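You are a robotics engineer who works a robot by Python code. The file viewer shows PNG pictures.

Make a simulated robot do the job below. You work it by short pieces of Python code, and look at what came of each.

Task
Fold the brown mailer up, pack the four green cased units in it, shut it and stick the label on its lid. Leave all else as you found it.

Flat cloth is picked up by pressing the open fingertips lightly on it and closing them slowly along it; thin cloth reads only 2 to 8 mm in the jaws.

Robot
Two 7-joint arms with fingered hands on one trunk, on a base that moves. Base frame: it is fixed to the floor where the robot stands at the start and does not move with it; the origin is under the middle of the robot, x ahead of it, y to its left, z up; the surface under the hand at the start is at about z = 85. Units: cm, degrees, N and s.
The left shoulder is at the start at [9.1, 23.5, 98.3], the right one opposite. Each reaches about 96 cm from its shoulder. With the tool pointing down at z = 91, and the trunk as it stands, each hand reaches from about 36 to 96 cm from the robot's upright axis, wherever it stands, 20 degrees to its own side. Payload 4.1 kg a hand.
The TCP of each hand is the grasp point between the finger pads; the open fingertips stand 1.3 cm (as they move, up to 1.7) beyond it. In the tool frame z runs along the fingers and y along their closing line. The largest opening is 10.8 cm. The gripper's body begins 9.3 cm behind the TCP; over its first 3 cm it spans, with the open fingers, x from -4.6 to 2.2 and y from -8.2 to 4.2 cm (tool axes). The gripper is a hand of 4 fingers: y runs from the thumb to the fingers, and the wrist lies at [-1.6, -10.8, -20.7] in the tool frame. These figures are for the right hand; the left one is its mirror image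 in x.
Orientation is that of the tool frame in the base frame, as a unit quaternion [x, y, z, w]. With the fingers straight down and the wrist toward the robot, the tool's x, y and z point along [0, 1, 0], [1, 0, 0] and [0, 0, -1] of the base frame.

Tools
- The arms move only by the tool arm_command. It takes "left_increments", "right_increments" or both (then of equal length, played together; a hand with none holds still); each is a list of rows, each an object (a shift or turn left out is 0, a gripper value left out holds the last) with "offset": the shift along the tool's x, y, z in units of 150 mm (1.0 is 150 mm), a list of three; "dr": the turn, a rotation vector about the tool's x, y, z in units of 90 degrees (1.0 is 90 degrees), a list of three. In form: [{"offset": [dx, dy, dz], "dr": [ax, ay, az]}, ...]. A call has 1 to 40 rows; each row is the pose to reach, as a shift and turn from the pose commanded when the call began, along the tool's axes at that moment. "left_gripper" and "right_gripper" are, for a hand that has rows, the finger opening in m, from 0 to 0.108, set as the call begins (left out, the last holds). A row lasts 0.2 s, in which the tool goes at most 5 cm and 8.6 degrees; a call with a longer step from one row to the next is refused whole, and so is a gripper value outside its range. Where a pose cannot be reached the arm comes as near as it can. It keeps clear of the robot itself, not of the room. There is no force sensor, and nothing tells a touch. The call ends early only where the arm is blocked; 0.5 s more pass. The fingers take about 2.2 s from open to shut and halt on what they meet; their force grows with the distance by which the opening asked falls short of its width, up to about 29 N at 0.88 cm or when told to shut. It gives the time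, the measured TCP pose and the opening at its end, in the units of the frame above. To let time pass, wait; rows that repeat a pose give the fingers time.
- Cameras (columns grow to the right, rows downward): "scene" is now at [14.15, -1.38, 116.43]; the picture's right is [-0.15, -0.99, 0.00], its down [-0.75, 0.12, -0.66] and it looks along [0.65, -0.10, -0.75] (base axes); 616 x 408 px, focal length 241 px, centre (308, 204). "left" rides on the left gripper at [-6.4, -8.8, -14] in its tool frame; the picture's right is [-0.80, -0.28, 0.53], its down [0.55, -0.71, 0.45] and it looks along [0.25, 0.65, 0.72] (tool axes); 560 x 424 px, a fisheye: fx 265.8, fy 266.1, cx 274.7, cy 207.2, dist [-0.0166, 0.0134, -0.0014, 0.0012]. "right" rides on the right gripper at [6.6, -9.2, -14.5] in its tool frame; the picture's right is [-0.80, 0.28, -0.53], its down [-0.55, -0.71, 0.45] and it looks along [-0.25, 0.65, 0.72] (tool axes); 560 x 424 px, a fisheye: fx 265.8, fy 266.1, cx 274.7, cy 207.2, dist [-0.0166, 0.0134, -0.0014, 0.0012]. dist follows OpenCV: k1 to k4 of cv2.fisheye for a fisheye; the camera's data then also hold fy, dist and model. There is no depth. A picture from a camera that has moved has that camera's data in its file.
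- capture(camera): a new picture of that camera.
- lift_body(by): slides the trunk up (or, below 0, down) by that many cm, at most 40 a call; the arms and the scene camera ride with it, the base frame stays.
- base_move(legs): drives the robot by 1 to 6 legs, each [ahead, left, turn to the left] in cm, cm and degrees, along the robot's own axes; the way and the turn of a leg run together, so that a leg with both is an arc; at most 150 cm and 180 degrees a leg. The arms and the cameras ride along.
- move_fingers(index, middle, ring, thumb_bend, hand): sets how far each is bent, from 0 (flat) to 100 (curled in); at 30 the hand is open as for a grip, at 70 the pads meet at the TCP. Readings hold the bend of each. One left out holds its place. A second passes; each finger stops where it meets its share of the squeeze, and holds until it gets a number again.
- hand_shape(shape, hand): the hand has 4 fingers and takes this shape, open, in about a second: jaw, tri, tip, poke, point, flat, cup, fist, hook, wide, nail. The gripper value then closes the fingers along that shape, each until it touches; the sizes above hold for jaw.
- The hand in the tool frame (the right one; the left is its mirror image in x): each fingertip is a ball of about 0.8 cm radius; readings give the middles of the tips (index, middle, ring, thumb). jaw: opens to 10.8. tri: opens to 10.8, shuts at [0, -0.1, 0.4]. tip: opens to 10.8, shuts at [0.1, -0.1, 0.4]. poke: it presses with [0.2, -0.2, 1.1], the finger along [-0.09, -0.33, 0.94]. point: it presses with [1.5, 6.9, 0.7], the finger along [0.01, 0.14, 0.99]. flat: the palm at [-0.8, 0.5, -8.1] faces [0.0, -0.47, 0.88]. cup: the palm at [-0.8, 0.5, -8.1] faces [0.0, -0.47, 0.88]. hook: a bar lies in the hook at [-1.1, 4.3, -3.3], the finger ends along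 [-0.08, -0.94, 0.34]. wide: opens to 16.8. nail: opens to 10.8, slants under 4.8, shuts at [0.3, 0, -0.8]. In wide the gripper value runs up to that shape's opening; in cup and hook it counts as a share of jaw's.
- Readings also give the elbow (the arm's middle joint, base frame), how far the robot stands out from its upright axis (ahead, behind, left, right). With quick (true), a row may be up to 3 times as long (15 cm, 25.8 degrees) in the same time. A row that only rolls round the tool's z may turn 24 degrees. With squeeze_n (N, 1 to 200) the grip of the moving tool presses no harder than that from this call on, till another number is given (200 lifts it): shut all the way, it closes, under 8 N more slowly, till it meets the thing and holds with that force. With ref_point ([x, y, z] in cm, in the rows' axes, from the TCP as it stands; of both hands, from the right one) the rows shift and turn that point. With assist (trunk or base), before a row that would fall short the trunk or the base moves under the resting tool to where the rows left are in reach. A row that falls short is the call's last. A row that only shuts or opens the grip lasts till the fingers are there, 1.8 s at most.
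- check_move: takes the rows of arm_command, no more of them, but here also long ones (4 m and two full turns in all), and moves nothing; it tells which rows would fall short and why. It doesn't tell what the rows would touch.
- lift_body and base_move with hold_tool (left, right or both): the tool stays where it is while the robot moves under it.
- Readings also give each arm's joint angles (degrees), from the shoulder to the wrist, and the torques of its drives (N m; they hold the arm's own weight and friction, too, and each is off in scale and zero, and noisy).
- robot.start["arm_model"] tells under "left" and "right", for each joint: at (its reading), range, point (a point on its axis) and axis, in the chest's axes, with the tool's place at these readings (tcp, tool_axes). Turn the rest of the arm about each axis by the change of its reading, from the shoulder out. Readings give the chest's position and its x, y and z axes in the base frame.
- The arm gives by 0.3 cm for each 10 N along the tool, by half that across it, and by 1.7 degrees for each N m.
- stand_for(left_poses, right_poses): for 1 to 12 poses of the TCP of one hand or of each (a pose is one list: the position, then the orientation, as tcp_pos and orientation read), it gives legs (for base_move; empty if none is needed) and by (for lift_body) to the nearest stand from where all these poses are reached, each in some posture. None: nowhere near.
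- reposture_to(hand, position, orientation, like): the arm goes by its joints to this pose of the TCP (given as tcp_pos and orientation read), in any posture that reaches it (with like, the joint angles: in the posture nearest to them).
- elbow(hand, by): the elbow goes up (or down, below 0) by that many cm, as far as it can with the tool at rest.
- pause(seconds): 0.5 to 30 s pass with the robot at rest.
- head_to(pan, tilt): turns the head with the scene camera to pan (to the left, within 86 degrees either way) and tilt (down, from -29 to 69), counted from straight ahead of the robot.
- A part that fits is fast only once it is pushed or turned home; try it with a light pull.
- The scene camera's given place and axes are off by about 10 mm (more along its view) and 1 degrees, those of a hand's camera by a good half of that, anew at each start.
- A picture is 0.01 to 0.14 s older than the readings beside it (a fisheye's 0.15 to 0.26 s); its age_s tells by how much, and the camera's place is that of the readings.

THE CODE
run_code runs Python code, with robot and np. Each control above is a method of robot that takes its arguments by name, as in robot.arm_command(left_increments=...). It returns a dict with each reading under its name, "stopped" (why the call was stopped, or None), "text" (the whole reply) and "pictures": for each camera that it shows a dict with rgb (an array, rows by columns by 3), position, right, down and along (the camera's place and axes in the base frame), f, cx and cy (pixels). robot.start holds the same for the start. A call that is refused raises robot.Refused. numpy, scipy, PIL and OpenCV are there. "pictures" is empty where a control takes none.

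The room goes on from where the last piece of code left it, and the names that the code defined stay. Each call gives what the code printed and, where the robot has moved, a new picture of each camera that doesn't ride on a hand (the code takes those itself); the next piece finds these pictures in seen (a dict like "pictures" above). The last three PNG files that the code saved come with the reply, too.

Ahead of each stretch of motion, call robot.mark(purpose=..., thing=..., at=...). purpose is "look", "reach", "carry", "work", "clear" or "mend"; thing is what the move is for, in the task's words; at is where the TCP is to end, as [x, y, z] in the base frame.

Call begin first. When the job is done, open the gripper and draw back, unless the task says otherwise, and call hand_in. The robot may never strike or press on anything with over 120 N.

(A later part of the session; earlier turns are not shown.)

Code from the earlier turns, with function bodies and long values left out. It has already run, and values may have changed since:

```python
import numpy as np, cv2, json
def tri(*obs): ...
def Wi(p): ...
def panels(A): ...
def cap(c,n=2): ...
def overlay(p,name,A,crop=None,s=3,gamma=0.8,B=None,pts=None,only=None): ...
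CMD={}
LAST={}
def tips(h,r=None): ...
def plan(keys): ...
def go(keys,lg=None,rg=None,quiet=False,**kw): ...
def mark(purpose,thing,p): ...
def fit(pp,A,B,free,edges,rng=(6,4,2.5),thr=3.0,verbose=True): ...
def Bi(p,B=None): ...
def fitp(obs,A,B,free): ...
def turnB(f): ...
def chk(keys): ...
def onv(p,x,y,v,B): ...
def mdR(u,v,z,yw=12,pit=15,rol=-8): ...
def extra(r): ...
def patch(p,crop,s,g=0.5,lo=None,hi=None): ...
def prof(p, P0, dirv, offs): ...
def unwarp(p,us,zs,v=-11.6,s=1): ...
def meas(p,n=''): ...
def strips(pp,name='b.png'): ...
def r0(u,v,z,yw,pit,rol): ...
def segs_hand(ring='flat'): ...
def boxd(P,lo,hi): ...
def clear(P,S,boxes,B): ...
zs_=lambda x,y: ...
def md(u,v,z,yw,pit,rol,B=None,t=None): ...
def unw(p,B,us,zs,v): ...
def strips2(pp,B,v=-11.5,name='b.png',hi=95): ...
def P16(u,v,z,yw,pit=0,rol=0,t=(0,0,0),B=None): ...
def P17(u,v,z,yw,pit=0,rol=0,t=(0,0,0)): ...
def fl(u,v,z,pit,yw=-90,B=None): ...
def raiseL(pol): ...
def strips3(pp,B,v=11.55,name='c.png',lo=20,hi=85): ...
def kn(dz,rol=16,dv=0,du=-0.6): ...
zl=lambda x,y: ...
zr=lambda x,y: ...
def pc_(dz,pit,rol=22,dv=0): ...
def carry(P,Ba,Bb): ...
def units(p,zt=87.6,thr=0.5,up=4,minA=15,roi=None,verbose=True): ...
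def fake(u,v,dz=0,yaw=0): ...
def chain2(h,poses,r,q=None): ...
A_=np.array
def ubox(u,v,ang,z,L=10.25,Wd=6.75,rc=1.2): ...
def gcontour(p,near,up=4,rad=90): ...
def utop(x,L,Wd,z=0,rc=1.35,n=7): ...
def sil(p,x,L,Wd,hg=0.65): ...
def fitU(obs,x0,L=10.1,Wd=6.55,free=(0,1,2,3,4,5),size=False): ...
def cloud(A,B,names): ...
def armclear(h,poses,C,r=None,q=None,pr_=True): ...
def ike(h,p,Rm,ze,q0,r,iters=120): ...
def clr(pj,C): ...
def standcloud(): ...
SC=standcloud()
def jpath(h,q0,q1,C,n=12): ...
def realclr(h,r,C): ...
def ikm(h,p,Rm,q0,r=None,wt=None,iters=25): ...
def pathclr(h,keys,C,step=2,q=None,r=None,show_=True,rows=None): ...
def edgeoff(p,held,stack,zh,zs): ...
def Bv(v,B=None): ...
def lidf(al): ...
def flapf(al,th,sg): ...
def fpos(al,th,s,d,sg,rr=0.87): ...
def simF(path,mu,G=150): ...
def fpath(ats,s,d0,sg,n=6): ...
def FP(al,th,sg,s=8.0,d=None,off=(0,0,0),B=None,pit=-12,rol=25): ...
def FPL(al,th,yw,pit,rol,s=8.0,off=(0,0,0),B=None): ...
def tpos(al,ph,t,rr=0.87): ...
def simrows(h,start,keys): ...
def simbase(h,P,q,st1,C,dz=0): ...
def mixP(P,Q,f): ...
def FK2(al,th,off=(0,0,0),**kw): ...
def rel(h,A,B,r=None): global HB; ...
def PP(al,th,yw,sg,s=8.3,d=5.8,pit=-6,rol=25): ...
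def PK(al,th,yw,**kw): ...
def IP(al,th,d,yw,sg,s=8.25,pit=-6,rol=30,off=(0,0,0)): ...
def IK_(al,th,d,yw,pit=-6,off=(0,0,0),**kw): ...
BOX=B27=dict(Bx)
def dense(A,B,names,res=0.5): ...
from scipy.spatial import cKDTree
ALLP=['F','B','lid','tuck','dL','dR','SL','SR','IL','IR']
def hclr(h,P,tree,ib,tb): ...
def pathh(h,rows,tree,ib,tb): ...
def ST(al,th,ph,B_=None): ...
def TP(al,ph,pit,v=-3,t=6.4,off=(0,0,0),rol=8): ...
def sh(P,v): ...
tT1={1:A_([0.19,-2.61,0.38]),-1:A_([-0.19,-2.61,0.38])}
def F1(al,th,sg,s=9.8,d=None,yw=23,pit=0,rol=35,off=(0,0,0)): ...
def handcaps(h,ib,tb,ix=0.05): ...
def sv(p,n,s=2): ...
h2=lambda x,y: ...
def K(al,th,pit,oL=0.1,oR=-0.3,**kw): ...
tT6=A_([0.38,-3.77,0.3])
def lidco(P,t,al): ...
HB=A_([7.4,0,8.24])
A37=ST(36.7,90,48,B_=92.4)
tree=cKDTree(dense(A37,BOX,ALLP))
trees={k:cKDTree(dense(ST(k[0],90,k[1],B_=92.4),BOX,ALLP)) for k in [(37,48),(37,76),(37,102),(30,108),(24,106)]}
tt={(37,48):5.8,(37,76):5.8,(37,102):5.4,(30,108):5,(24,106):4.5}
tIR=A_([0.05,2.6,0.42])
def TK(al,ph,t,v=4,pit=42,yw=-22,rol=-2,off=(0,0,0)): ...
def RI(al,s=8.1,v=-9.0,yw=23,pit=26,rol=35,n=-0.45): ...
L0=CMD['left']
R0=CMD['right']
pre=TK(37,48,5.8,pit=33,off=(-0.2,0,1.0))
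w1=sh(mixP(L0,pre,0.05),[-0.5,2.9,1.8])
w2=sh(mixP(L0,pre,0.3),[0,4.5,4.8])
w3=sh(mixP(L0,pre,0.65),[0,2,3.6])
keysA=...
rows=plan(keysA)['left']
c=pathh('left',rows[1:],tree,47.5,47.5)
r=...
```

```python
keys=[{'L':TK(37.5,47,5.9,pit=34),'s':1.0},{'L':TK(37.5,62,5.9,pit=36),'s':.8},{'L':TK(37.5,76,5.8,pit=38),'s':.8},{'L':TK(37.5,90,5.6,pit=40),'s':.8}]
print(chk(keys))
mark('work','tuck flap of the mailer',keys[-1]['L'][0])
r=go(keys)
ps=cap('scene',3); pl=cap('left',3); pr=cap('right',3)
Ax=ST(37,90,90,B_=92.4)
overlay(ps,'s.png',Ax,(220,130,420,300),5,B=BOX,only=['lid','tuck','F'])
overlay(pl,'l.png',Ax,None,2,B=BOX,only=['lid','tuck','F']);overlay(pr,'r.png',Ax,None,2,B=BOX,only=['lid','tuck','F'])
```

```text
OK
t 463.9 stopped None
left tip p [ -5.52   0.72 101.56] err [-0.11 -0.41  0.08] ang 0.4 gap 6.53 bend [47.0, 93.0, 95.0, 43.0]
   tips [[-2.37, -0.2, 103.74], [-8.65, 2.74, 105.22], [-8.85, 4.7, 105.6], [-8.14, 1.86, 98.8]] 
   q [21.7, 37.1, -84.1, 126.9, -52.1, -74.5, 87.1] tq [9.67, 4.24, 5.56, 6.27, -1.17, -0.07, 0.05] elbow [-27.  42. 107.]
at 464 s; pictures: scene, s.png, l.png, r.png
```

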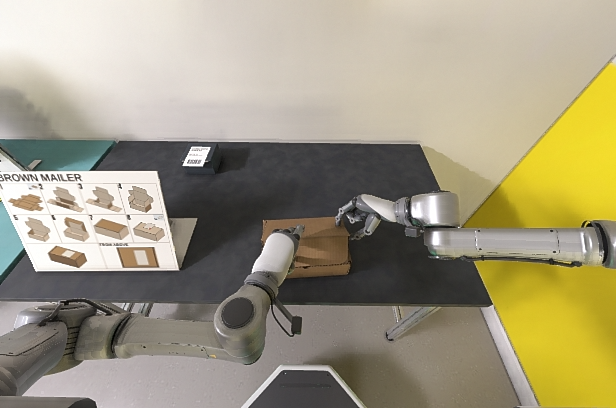

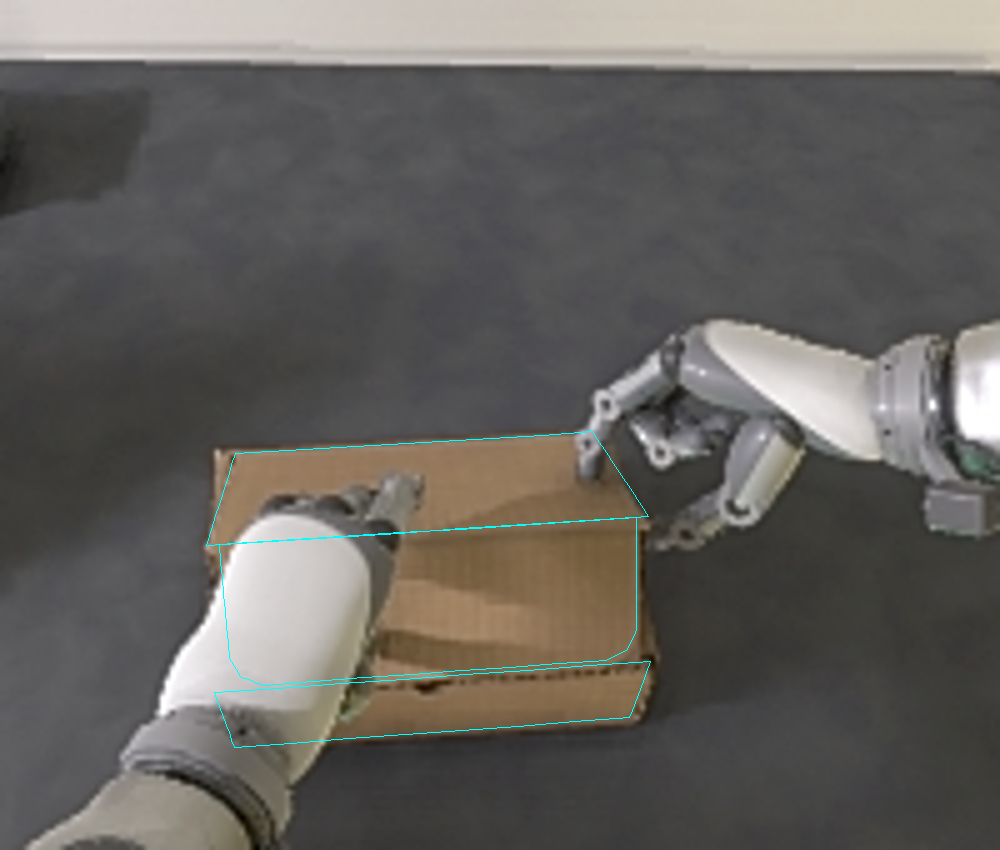

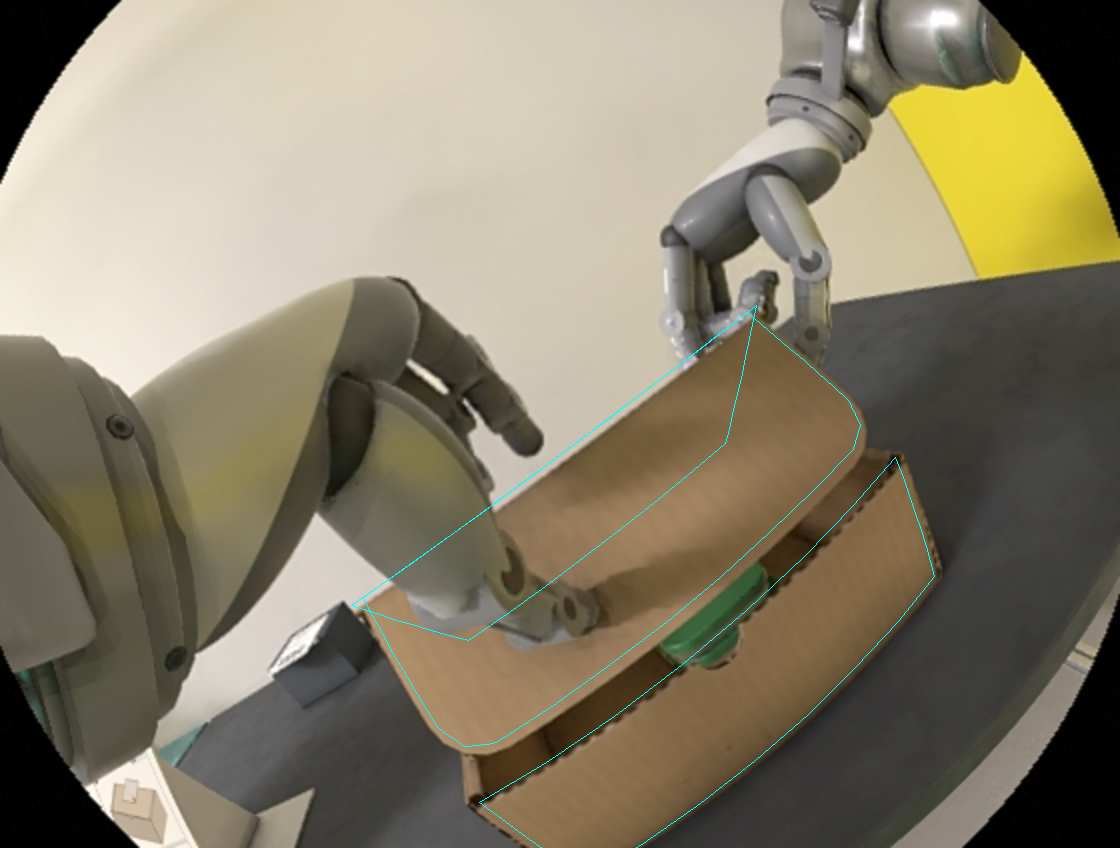

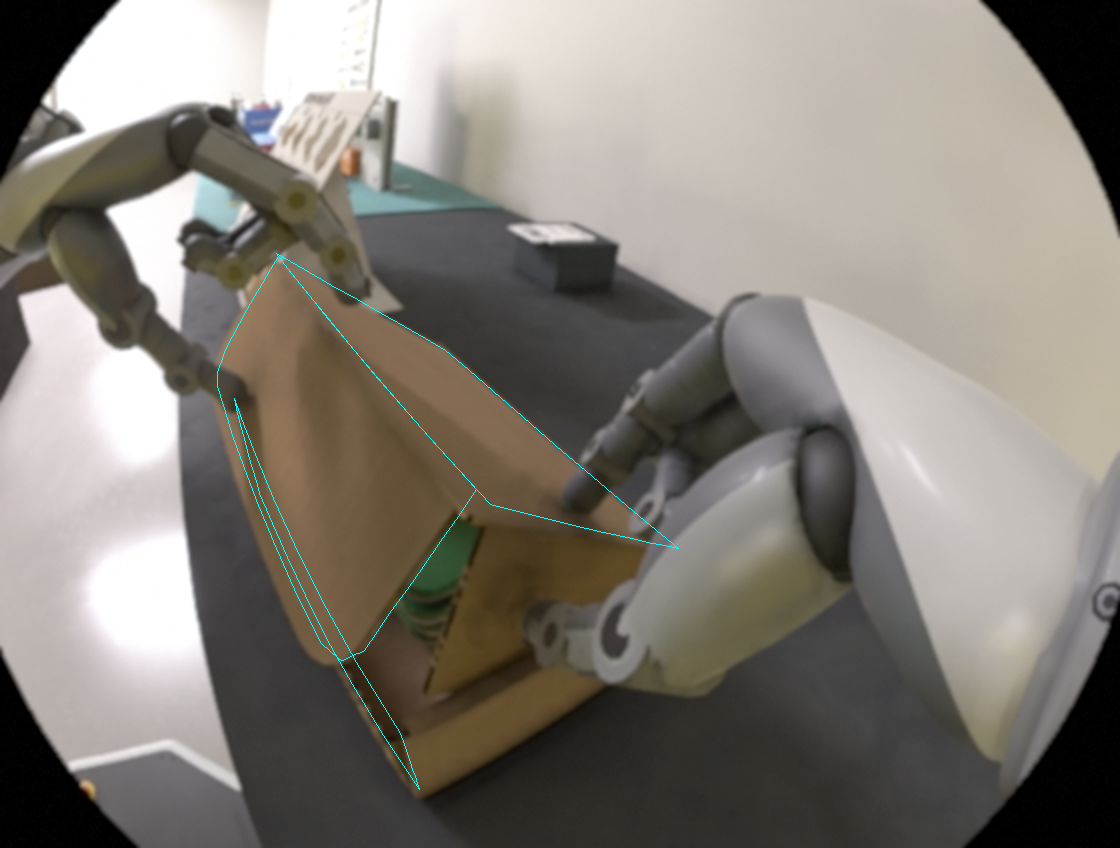

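```python
overlay(pl,'l.png',None,(160,130,490,424),3);overlay(pr,'r.png',None,(70,100,350,410),3)
print(r['left_fingertips'],r['right_fingertips'])
for h,i in(('left',3),('left',0),('right',0)): print(h,i,Bi(tips(h,r)[i],BOX).round(2))
```

```text
[[0.05, 3.92, 0.43], [0.88, -0.4, -5.13], [2.68, -0.75, -5.96], [0.34, -3.94, 0.3]] [[0.08, 2.4, 0.3], [-0.89, -0.4, -5.11], [-2.73, -0.72, -5.98], [-0.22, -2.71, 0.26]]
left 3 [-8.64  3.62 13.25]
left 0 [-3.08  1.06 18.19]
right 0 [ 1.05 -9.39 13.55]
at 464 s; pictures: l.png, r.png
```

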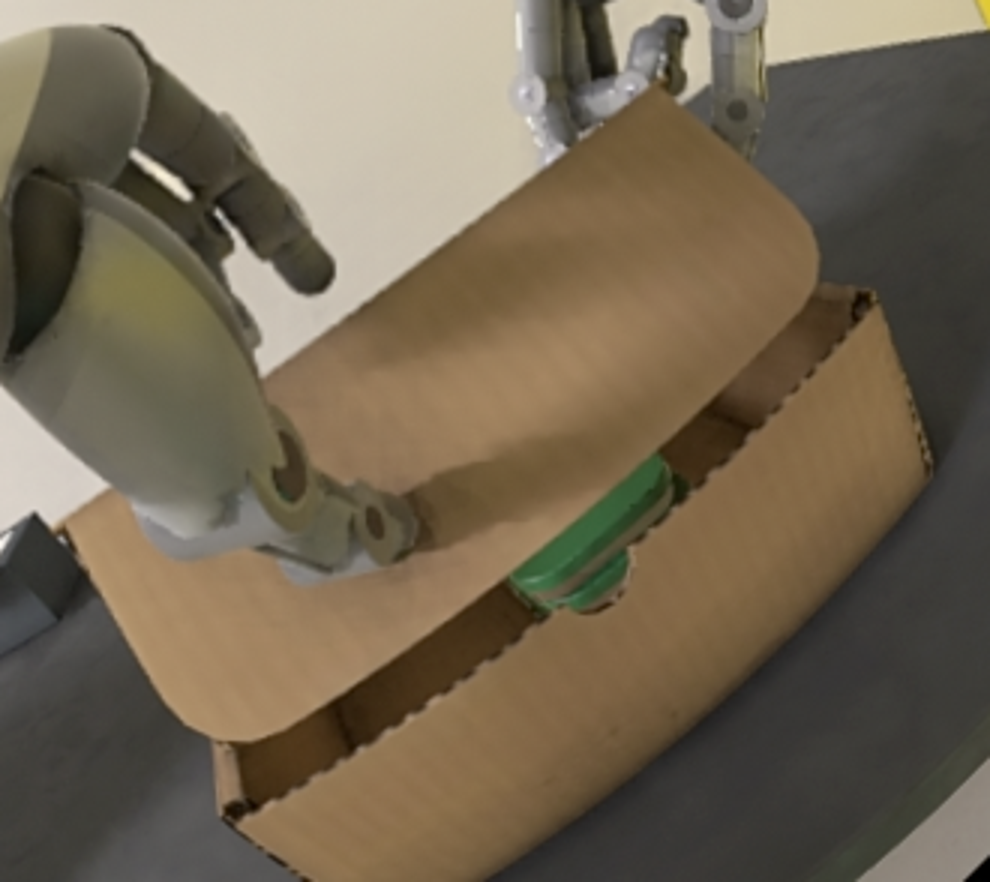

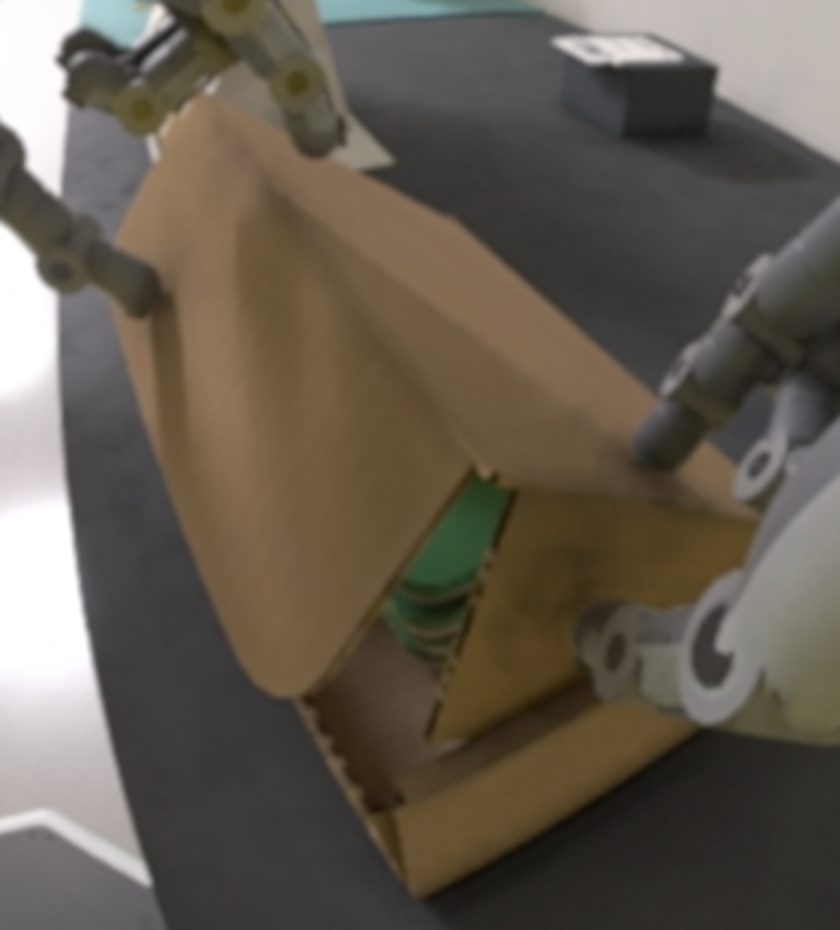

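```python
cl=lambda x,y,x0=160,y0=130,s=3:(x/s+x0-.5,y/s+y0-.5)
cr=lambda x,y:cl(x,y,70,100)
obs=[(pl,'tuck',0,cl(660,85)),(pl,'lid',2,cl(54,528)),(pr,'lid',1,cr(495,476)),(pr,'tuck',0,cr(474,463)),(pr,'tuck',7,cr(205,97))]
a,b=fitp(obs,Ax,BOX,['lid'])
a,b=fit([pl,pr],a,BOX,['tuck'],{'tuck':[1,2,3,4,5]})
a,b=fit([pl,pr],a,BOX,['lid','tuck'],{'tuck':[0,1,2,3,4,5,6]})
print(180-a['B']-a['lid'])
overlay(pl,'l.png',a,(160,130,490,424),3,B=BOX,only=['lid','tuck','F']);overlay(pr,'r.png',a,(70,100,350,410),3,B=BOX,only=['lid','tuck','F'])
Pn=panels(a);print(Pn['tuck'].round(2),Pn['F'].round(2))
X,res=tri((pl,)+cl(866,297),(pr,)+cr(385,815));print(Bi(Wi(X),BOX),res)
```

```text
{'lid': 52.73} res [-2.   1.7  0.8  2.4  4.3  2.4  4.6 -1.  -1.6  0.2]
{'tuck': 85.68} n [33, 30] med 0.38
{'lid': 52.37, 'tuck': 85.46} n [51, 45] med 0.26
35.225700014703605
[[ -4.73 -10.4   16.81]
 [ -8.66 -10.4   12.08]
 [ -9.36  -9.9   11.24]
 [ -9.68  -8.8   10.85]
 [ -9.68   8.8   10.85]
 [ -9.36   9.9   11.24]
 [ -8.66  10.4   12.08]
 [ -4.73  10.4   16.81]] [[ -7.75 -11.72   0.  ]
 [ -8.02 -11.72   8.15]
 [ -8.02  11.72   8.15]
 [ -7.75  11.72   0.  ]]
[ -8.2  -11.84   8.09] [0.15, 0.15]
at 464 s; pictures: l.png, r.png
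```

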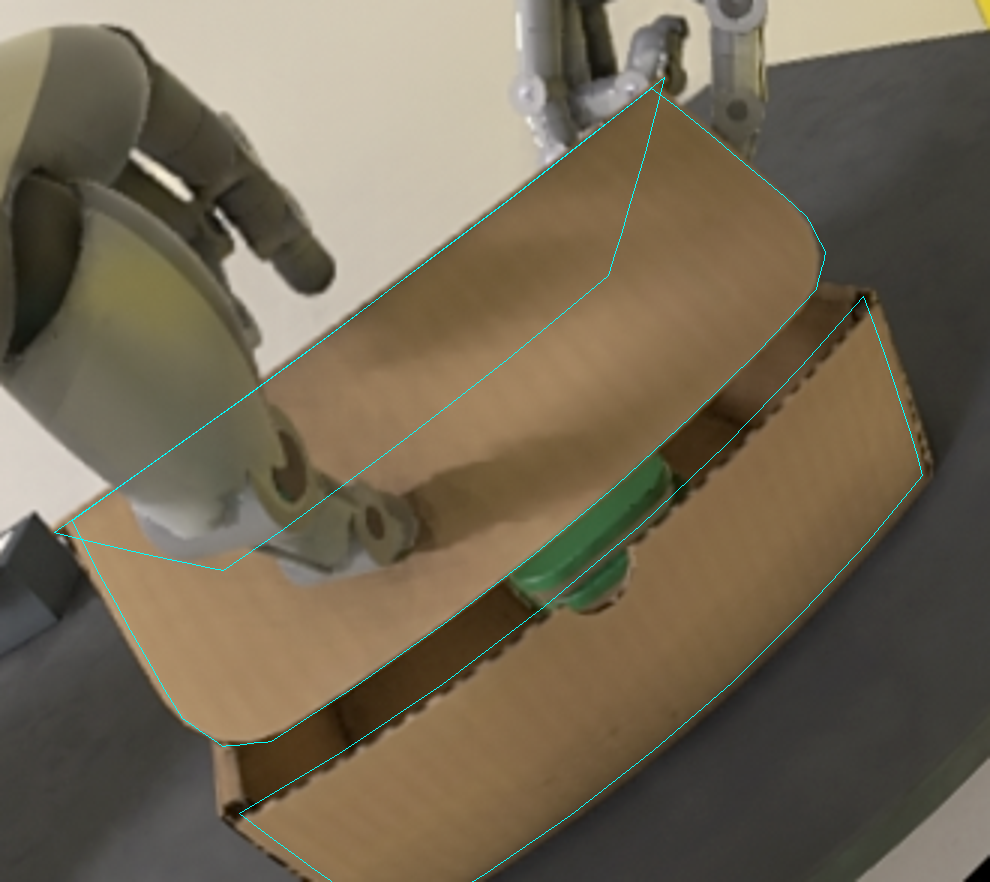

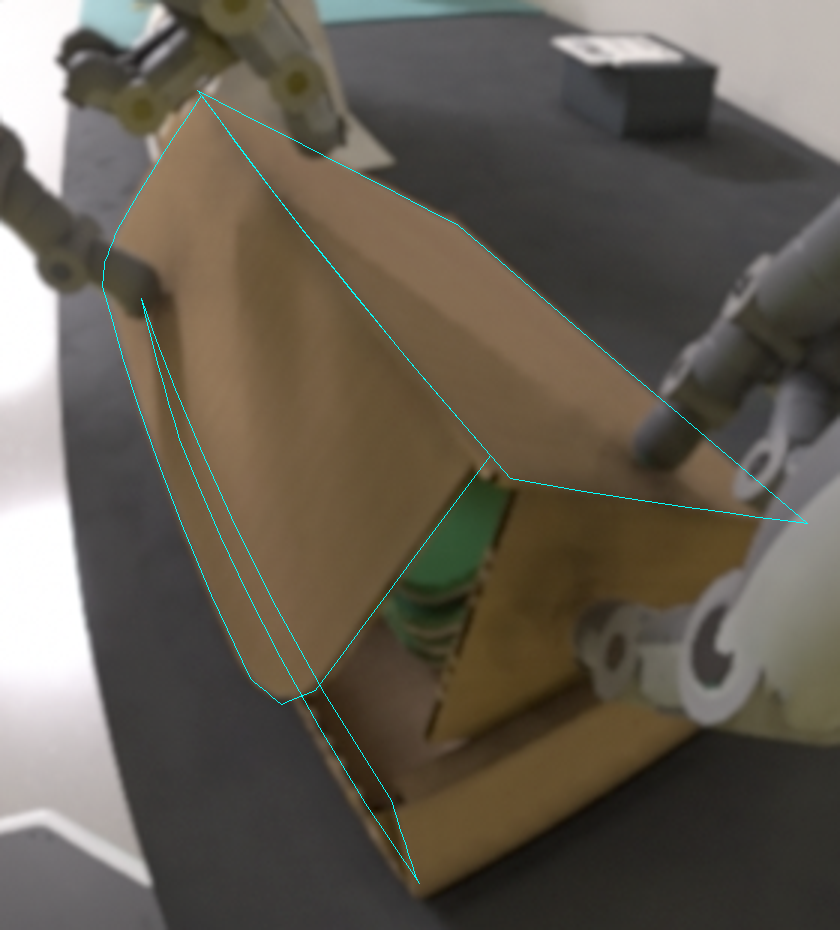

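```python
keys=[{'L':TK(37,99,5.5,pit=41),'R':RI(37,yw=36,pit=15,rol=29),'s':.6},{'L':TK(36,106,5.4,pit=42),'R':RI(36.3,yw=36,pit=15,rol=29),'s':.6},{'L':TK(33.5,107.5,5.2,pit=42),'R':RI(34,yw=37,pit=13,rol=29),'s':.5}]
print(chk(keys))
mark('work','tuck flap of the mailer',keys[-1]['L'][0])
r=go(keys)
ps=cap('scene',3); pl=cap('left',3); pr=cap('right',3)
a,b=fit([pl,pr],ST(33,90,104,B_=92.4),BOX,['lid','tuck'],{'tuck':[0,1,2,3,4,5,6]})
print(180-a['B']-a['lid'],panels(a)['tuck'][3].round(2))
overlay(ps,'s.png',a,(220,130,420,300),5,B=BOX,only=['lid','tuck','F'])
overlay(pl,'l.png',a,(160,110,490,424),3,B=BOX,only=['lid','F']);overlay(pr,'r.png',a,(70,100,350,410),3,B=BOX,only=['lid','F'])
```

```text
OK
t 465.7 stopped None
left tip p [ -4.42   0.83 100.16] err [-0.16 -0.43  0.22] ang 0.1 gap 6.46 bend [47.0, 93.0, 95.0, 44.0]
   tips [[-1.35, -0.07, 102.46], [-7.66, 2.91, 103.68], [-7.87, 4.89, 104.02], [-6.93, 1.94, 97.29]] 
   q [21.8, 37.8, -83.9, 122.7, -55.1, -71.4, 91.9] tq [9.18, 4.62, 4.84, 7.15, -1.17, -0.22, 0.0] elbow [-28.  43. 107.]
right tip p [  0.79 -12.01  98.31] err [-0.07 -0.28 -0.1 ] ang 0.3 gap 3.63 bend [55.0, 93.0, 95.0, 57.0]
   tips [[2.62, -10.03, 98.51], [2.01, -15.31, 102.14], [3.16, -17.01, 101.93], [-1.07, -13.77, 97.37]] 
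   q [50.7, 65.0, -91.1, 116.7, 24.3, -2.9, 68.5] tq [15.99, 9.92, 7.59, 1.94, -0.54, 0.48, -0.15] elbow [-19. -55. 128.]
{'lid': 54.26, 'tuck': 99.27} n [46, 28] med 0.7
33.34426156478762 [-8.16 -8.8   9.33]
at 466 s; pictures: scene, s.png, l.png, r.png
```

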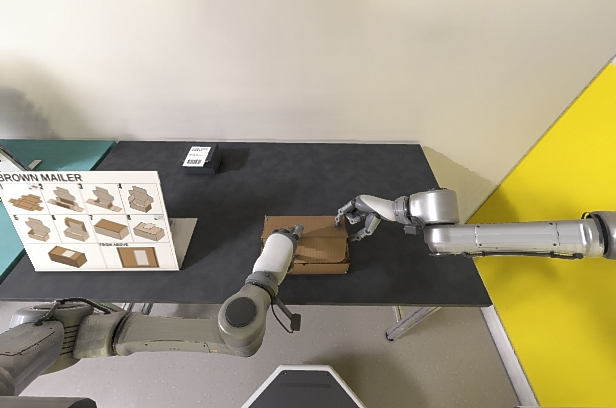

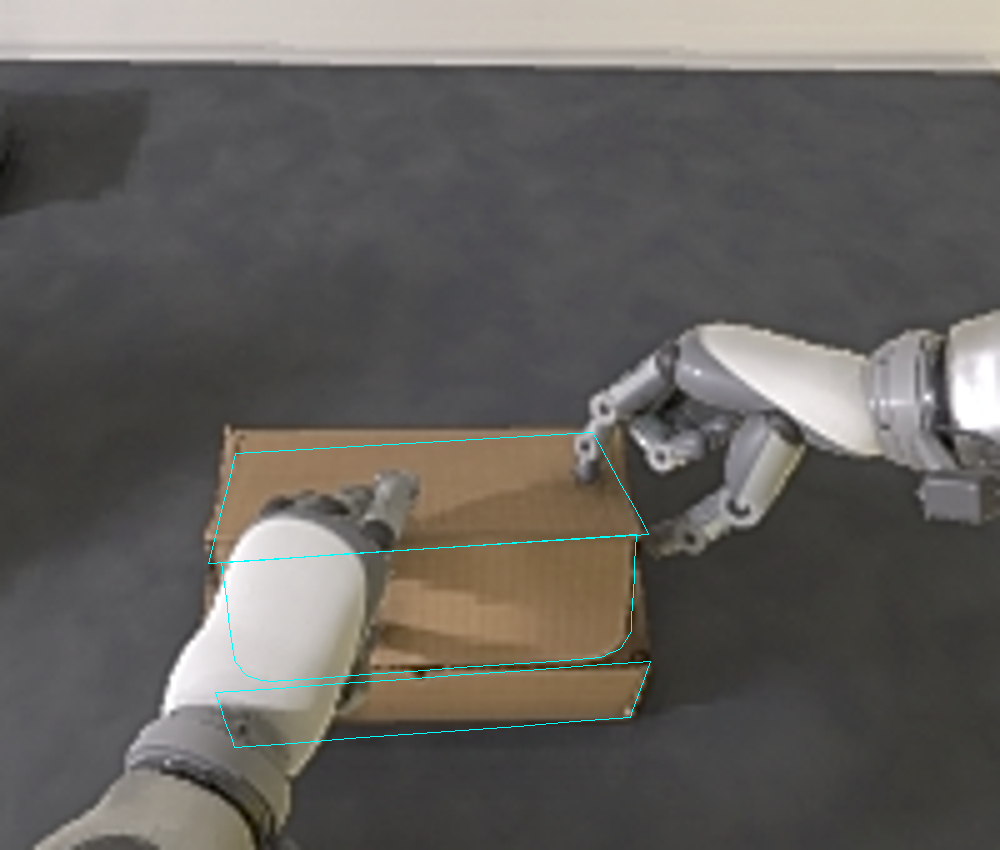

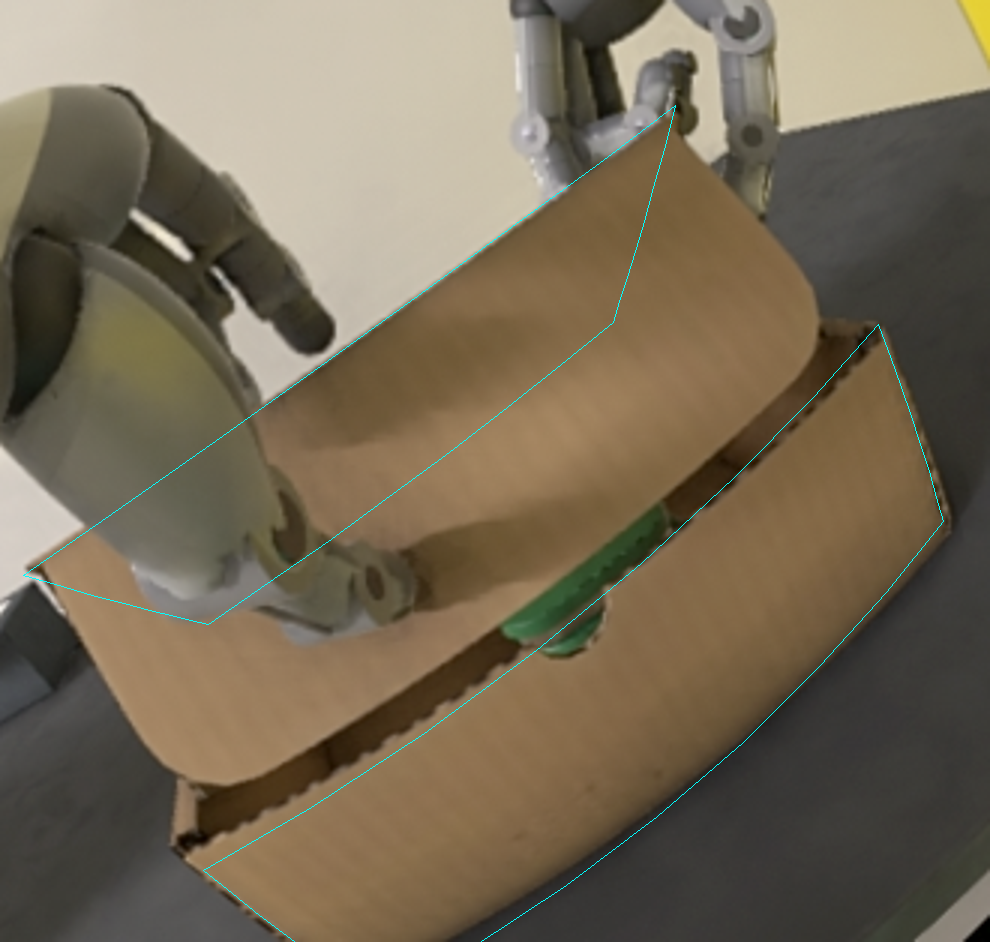

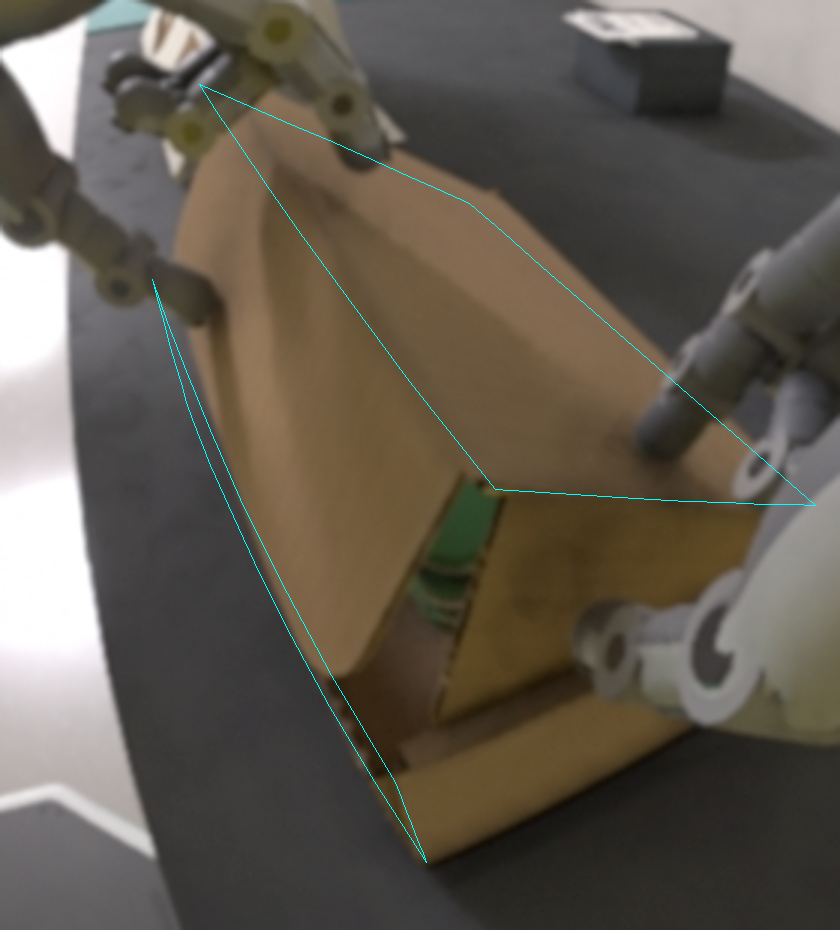

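```python
cl=lambda x,y,x0=160,y0=110,s=3:(x/s+x0-.5,y/s+y0-.5)
cr=lambda x,y:cl(x,y,70,100)
cs=lambda x,y:cl(x,y,220,130,5)
obs=[(pl,'tuck',0,cl(668,117)),(pl,'lid',2,cl(30,571)),(pr,'lid',1,cr(490,488)),(pr,'tuck',0,cr(465,472)),(pl,'F',1,cl(877,330)),(pl,'F',2,cl(186,850)),(pr,'F',1,cr(377,782)),(pr,'SR',0,cr(428,864)),(pl,'SR',0,cl(952,528)),(pr,'SL',2,cr(497,190)),(ps,'SL',2,cs(226,427))]
a,b=fitp(obs,ST(34,90,95,B_=92.4),BOX,['lid','u','v','yaw'])
a,b=fit([pl,pr],a,b,['tuck'],{'tuck':[1,2,3,4,5]})
a,b=fit([pl,pr],a,b,['lid','tuck','u','v','yaw'],{'tuck':[0,1,2,3,4,5,6],'F':[1,3],'SR':[3]})
print(180-a['B']-a['lid'],panels(a)['tuck'][3].round(2))
overlay(ps,'s.png',a,(220,130,420,300),5,B=b,only=['lid','tuck','F','SL','SR'])
overlay(pl,'l.png',a,(160,110,490,424),3,B=b,only=['lid','F','tuck']);overlay(pr,'r.png',a,(70,100,350,410),3,B=b,only=['lid','F','tuck','SR'])
for h,i in(('left',3),('left',0),('right',0),('right',3)): print(h,i,Bi(tips(h,r)[i],b).round(2))
```

```text
{'lid': 54.65, 'u': 1.26, 'v': -1.11, 'yaw': 2.05} res [-1.3  0.8  0.2 -1.3 -2.6  1.4  0.  -1.4  0.2  0.2  3.  -0.5  2.2 -1.9 -2.8  0.7 -0.8 -1.7 -1.3  0.8  0.9  1.3]
{'tuck': 96.9} n [33, 31] med 0.36
{'lid': 54.4, 'tuck': 98.77, 'u': 1.05, 'v': -1.14, 'yaw': 1.4} n [113, 91] med 0.23
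33.2046214415733 [-8.23 -8.8   9.32]
left 3 [-7.9   3.28 11.74]
left 0 [-2.37  1.14 16.91]
right 0 [ 1.35 -8.92 12.96]
right 3 [ -2.44 -12.57  11.82]
at 466 s; pictures: s.png, l.png, r.png
```

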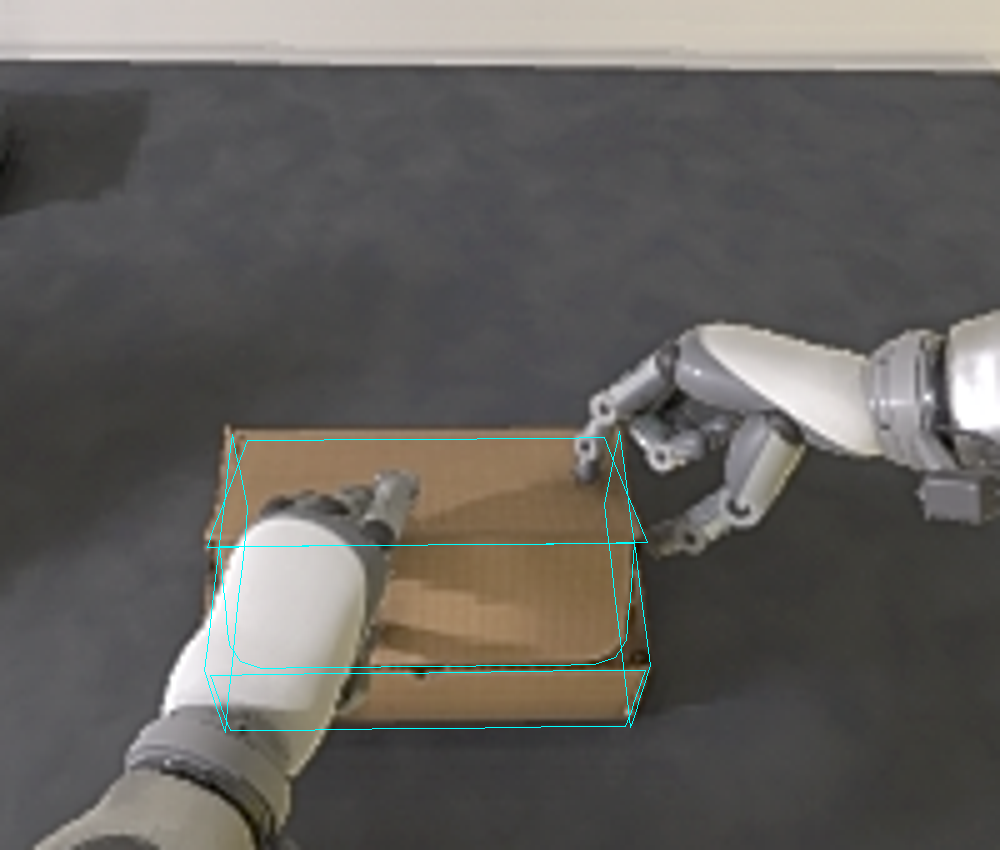

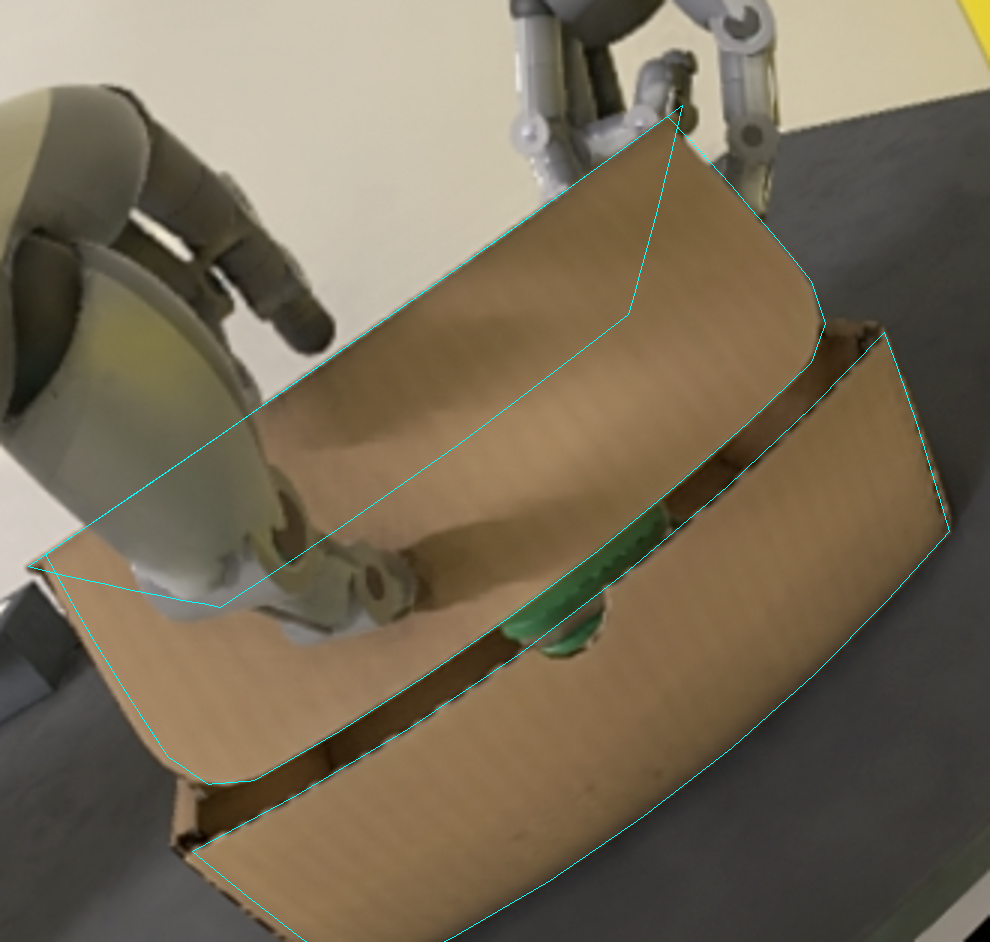

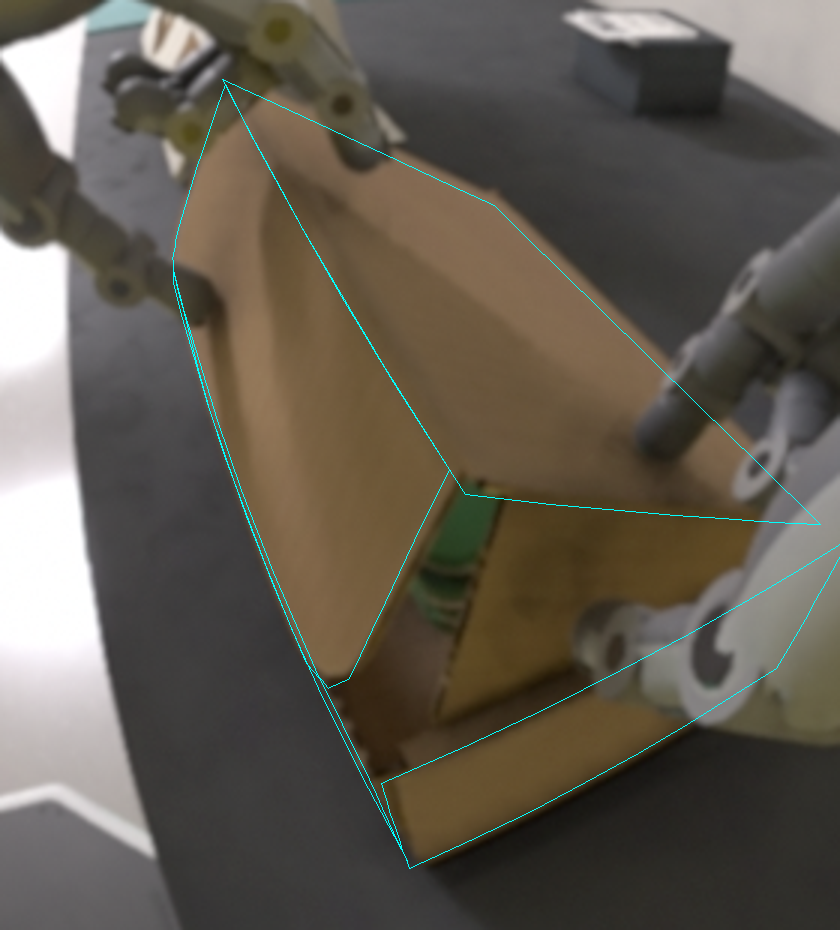

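```python
BOX=dict(BOX);BOX.update(u=1.3,v=-1.1,yaw=1.6)
print(Bi(CMD['left'][0]+CMD['left'][1]@tT6,BOX).round(2),tpos(33,100,5.3,0.7).round(2),lidco(CMD['right'],A_([0.09,2.5,0.38]),33))
keys=[{'L':TK(33,100,5.3,v=0,yw=-17),'s':1.0},{'L':TK(33,102,5.2,v=-3.5,yw=-15),'s':1.0},{'L':TK(33,108.5,5.1,v=-4.5,yw=-15),'s':.6}]
print(chk(keys))
P=keys[-1]['L']
def capsd(h,P,ib,tb): return [(P[0]+np.linspace(a_,b_,8)@P[1].T,rad) for n,a_,b_,rad in handcaps(h,ib,tb)]
def hh(PL,PR,l=(47,45),r_=(55,56)): return min(np.linalg.norm(X[:,None]-Y[None],axis=2).min()-ra-rb for X,ra in capsd('left',PL,*l) for Y,rb in capsd('right',PR,*r_))
print(hh(P,CMD['right']),pathclr('left',keys,SC,step=4))
mark('work','tuck flap of the mailer',P[0])
r=go(keys)
ps=cap('scene',3); pl=cap('left',3); pr=cap('right',3)
a=ST(33,90,105,B_=92.4)
overlay(ps,'s.png',a,(220,130,420,300),5,B=BOX,only=['lid','tuck','F'])
overlay(pl,'l.png',a,(160,110,490,424),3,B=BOX,only=['lid','F']);overlay(pr,'r.png',a,(70,100,350,410),3,B=BOX,only=['lid','F'])
```

```text
[-7.83  3.69 11.63] [-7.77  0.   11.72] [ 8.  -8.8 -0.6]
OK
[ -4.   0. 100.] [ 22.  37. -84. 121. -55. -71.  92.] e0.0 elb [-27.  42. 107.] fore,elb,wr,cam,hand [22.5 19.3 32.1 41.4 32.2]
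[ -4.  -3. 100.] [ 23.  30. -84. 118. -54. -75.  89.] e0.0 elb [-26.  38. 105.] fore,elb,wr,cam,hand [22.6 19.2 35.3 44.7 35.6]
[ -3.  -6. 100.] [ 24.  24. -83. 114. -53. -78.  87.] e0.0 elb [-26.  34. 104.] fore,elb,wr,cam,hand [23.4 19.  38.  47.6 38.5]
[ -3.  -7. 100.] [ 24.  23. -83. 114. -53. -77.  87.] e0.0 elb [-25.  34. 104.] fore,elb,wr,cam,hand [23.4 18.9 38.3 47.9 38.8]
3.058485606531186 (array([22.5, 18.9, 32.1, 41.4, 32.2]), array([ 23.97,  23.12, -83.32, 113.56, -52.83, -77.4 ,  87.45]))
t 468.4 stopped None
left tip p [ -3.32  -7.19 100.13] err [-0.18 -0.44  0.26] ang 0.1 gap 6.1 bend [47.0, 93.0, 95.0, 48.0]
   tips [[-0.2, -7.91, 102.43], [-6.68, -5.3, 103.65], [-7.0, -3.34, 103.99], [-5.75, -6.2, 97.48]] 
   q [23.5, 22.4, -83.2, 113.9, -53.2, -77.6, 86.5] tq [10.75, 0.05, 5.18, 6.99, -1.3, 0.22, -0.01] elbow [-26.  33. 103.]
at 468 s; pictures: scene, s.png, l.png, r.png
```

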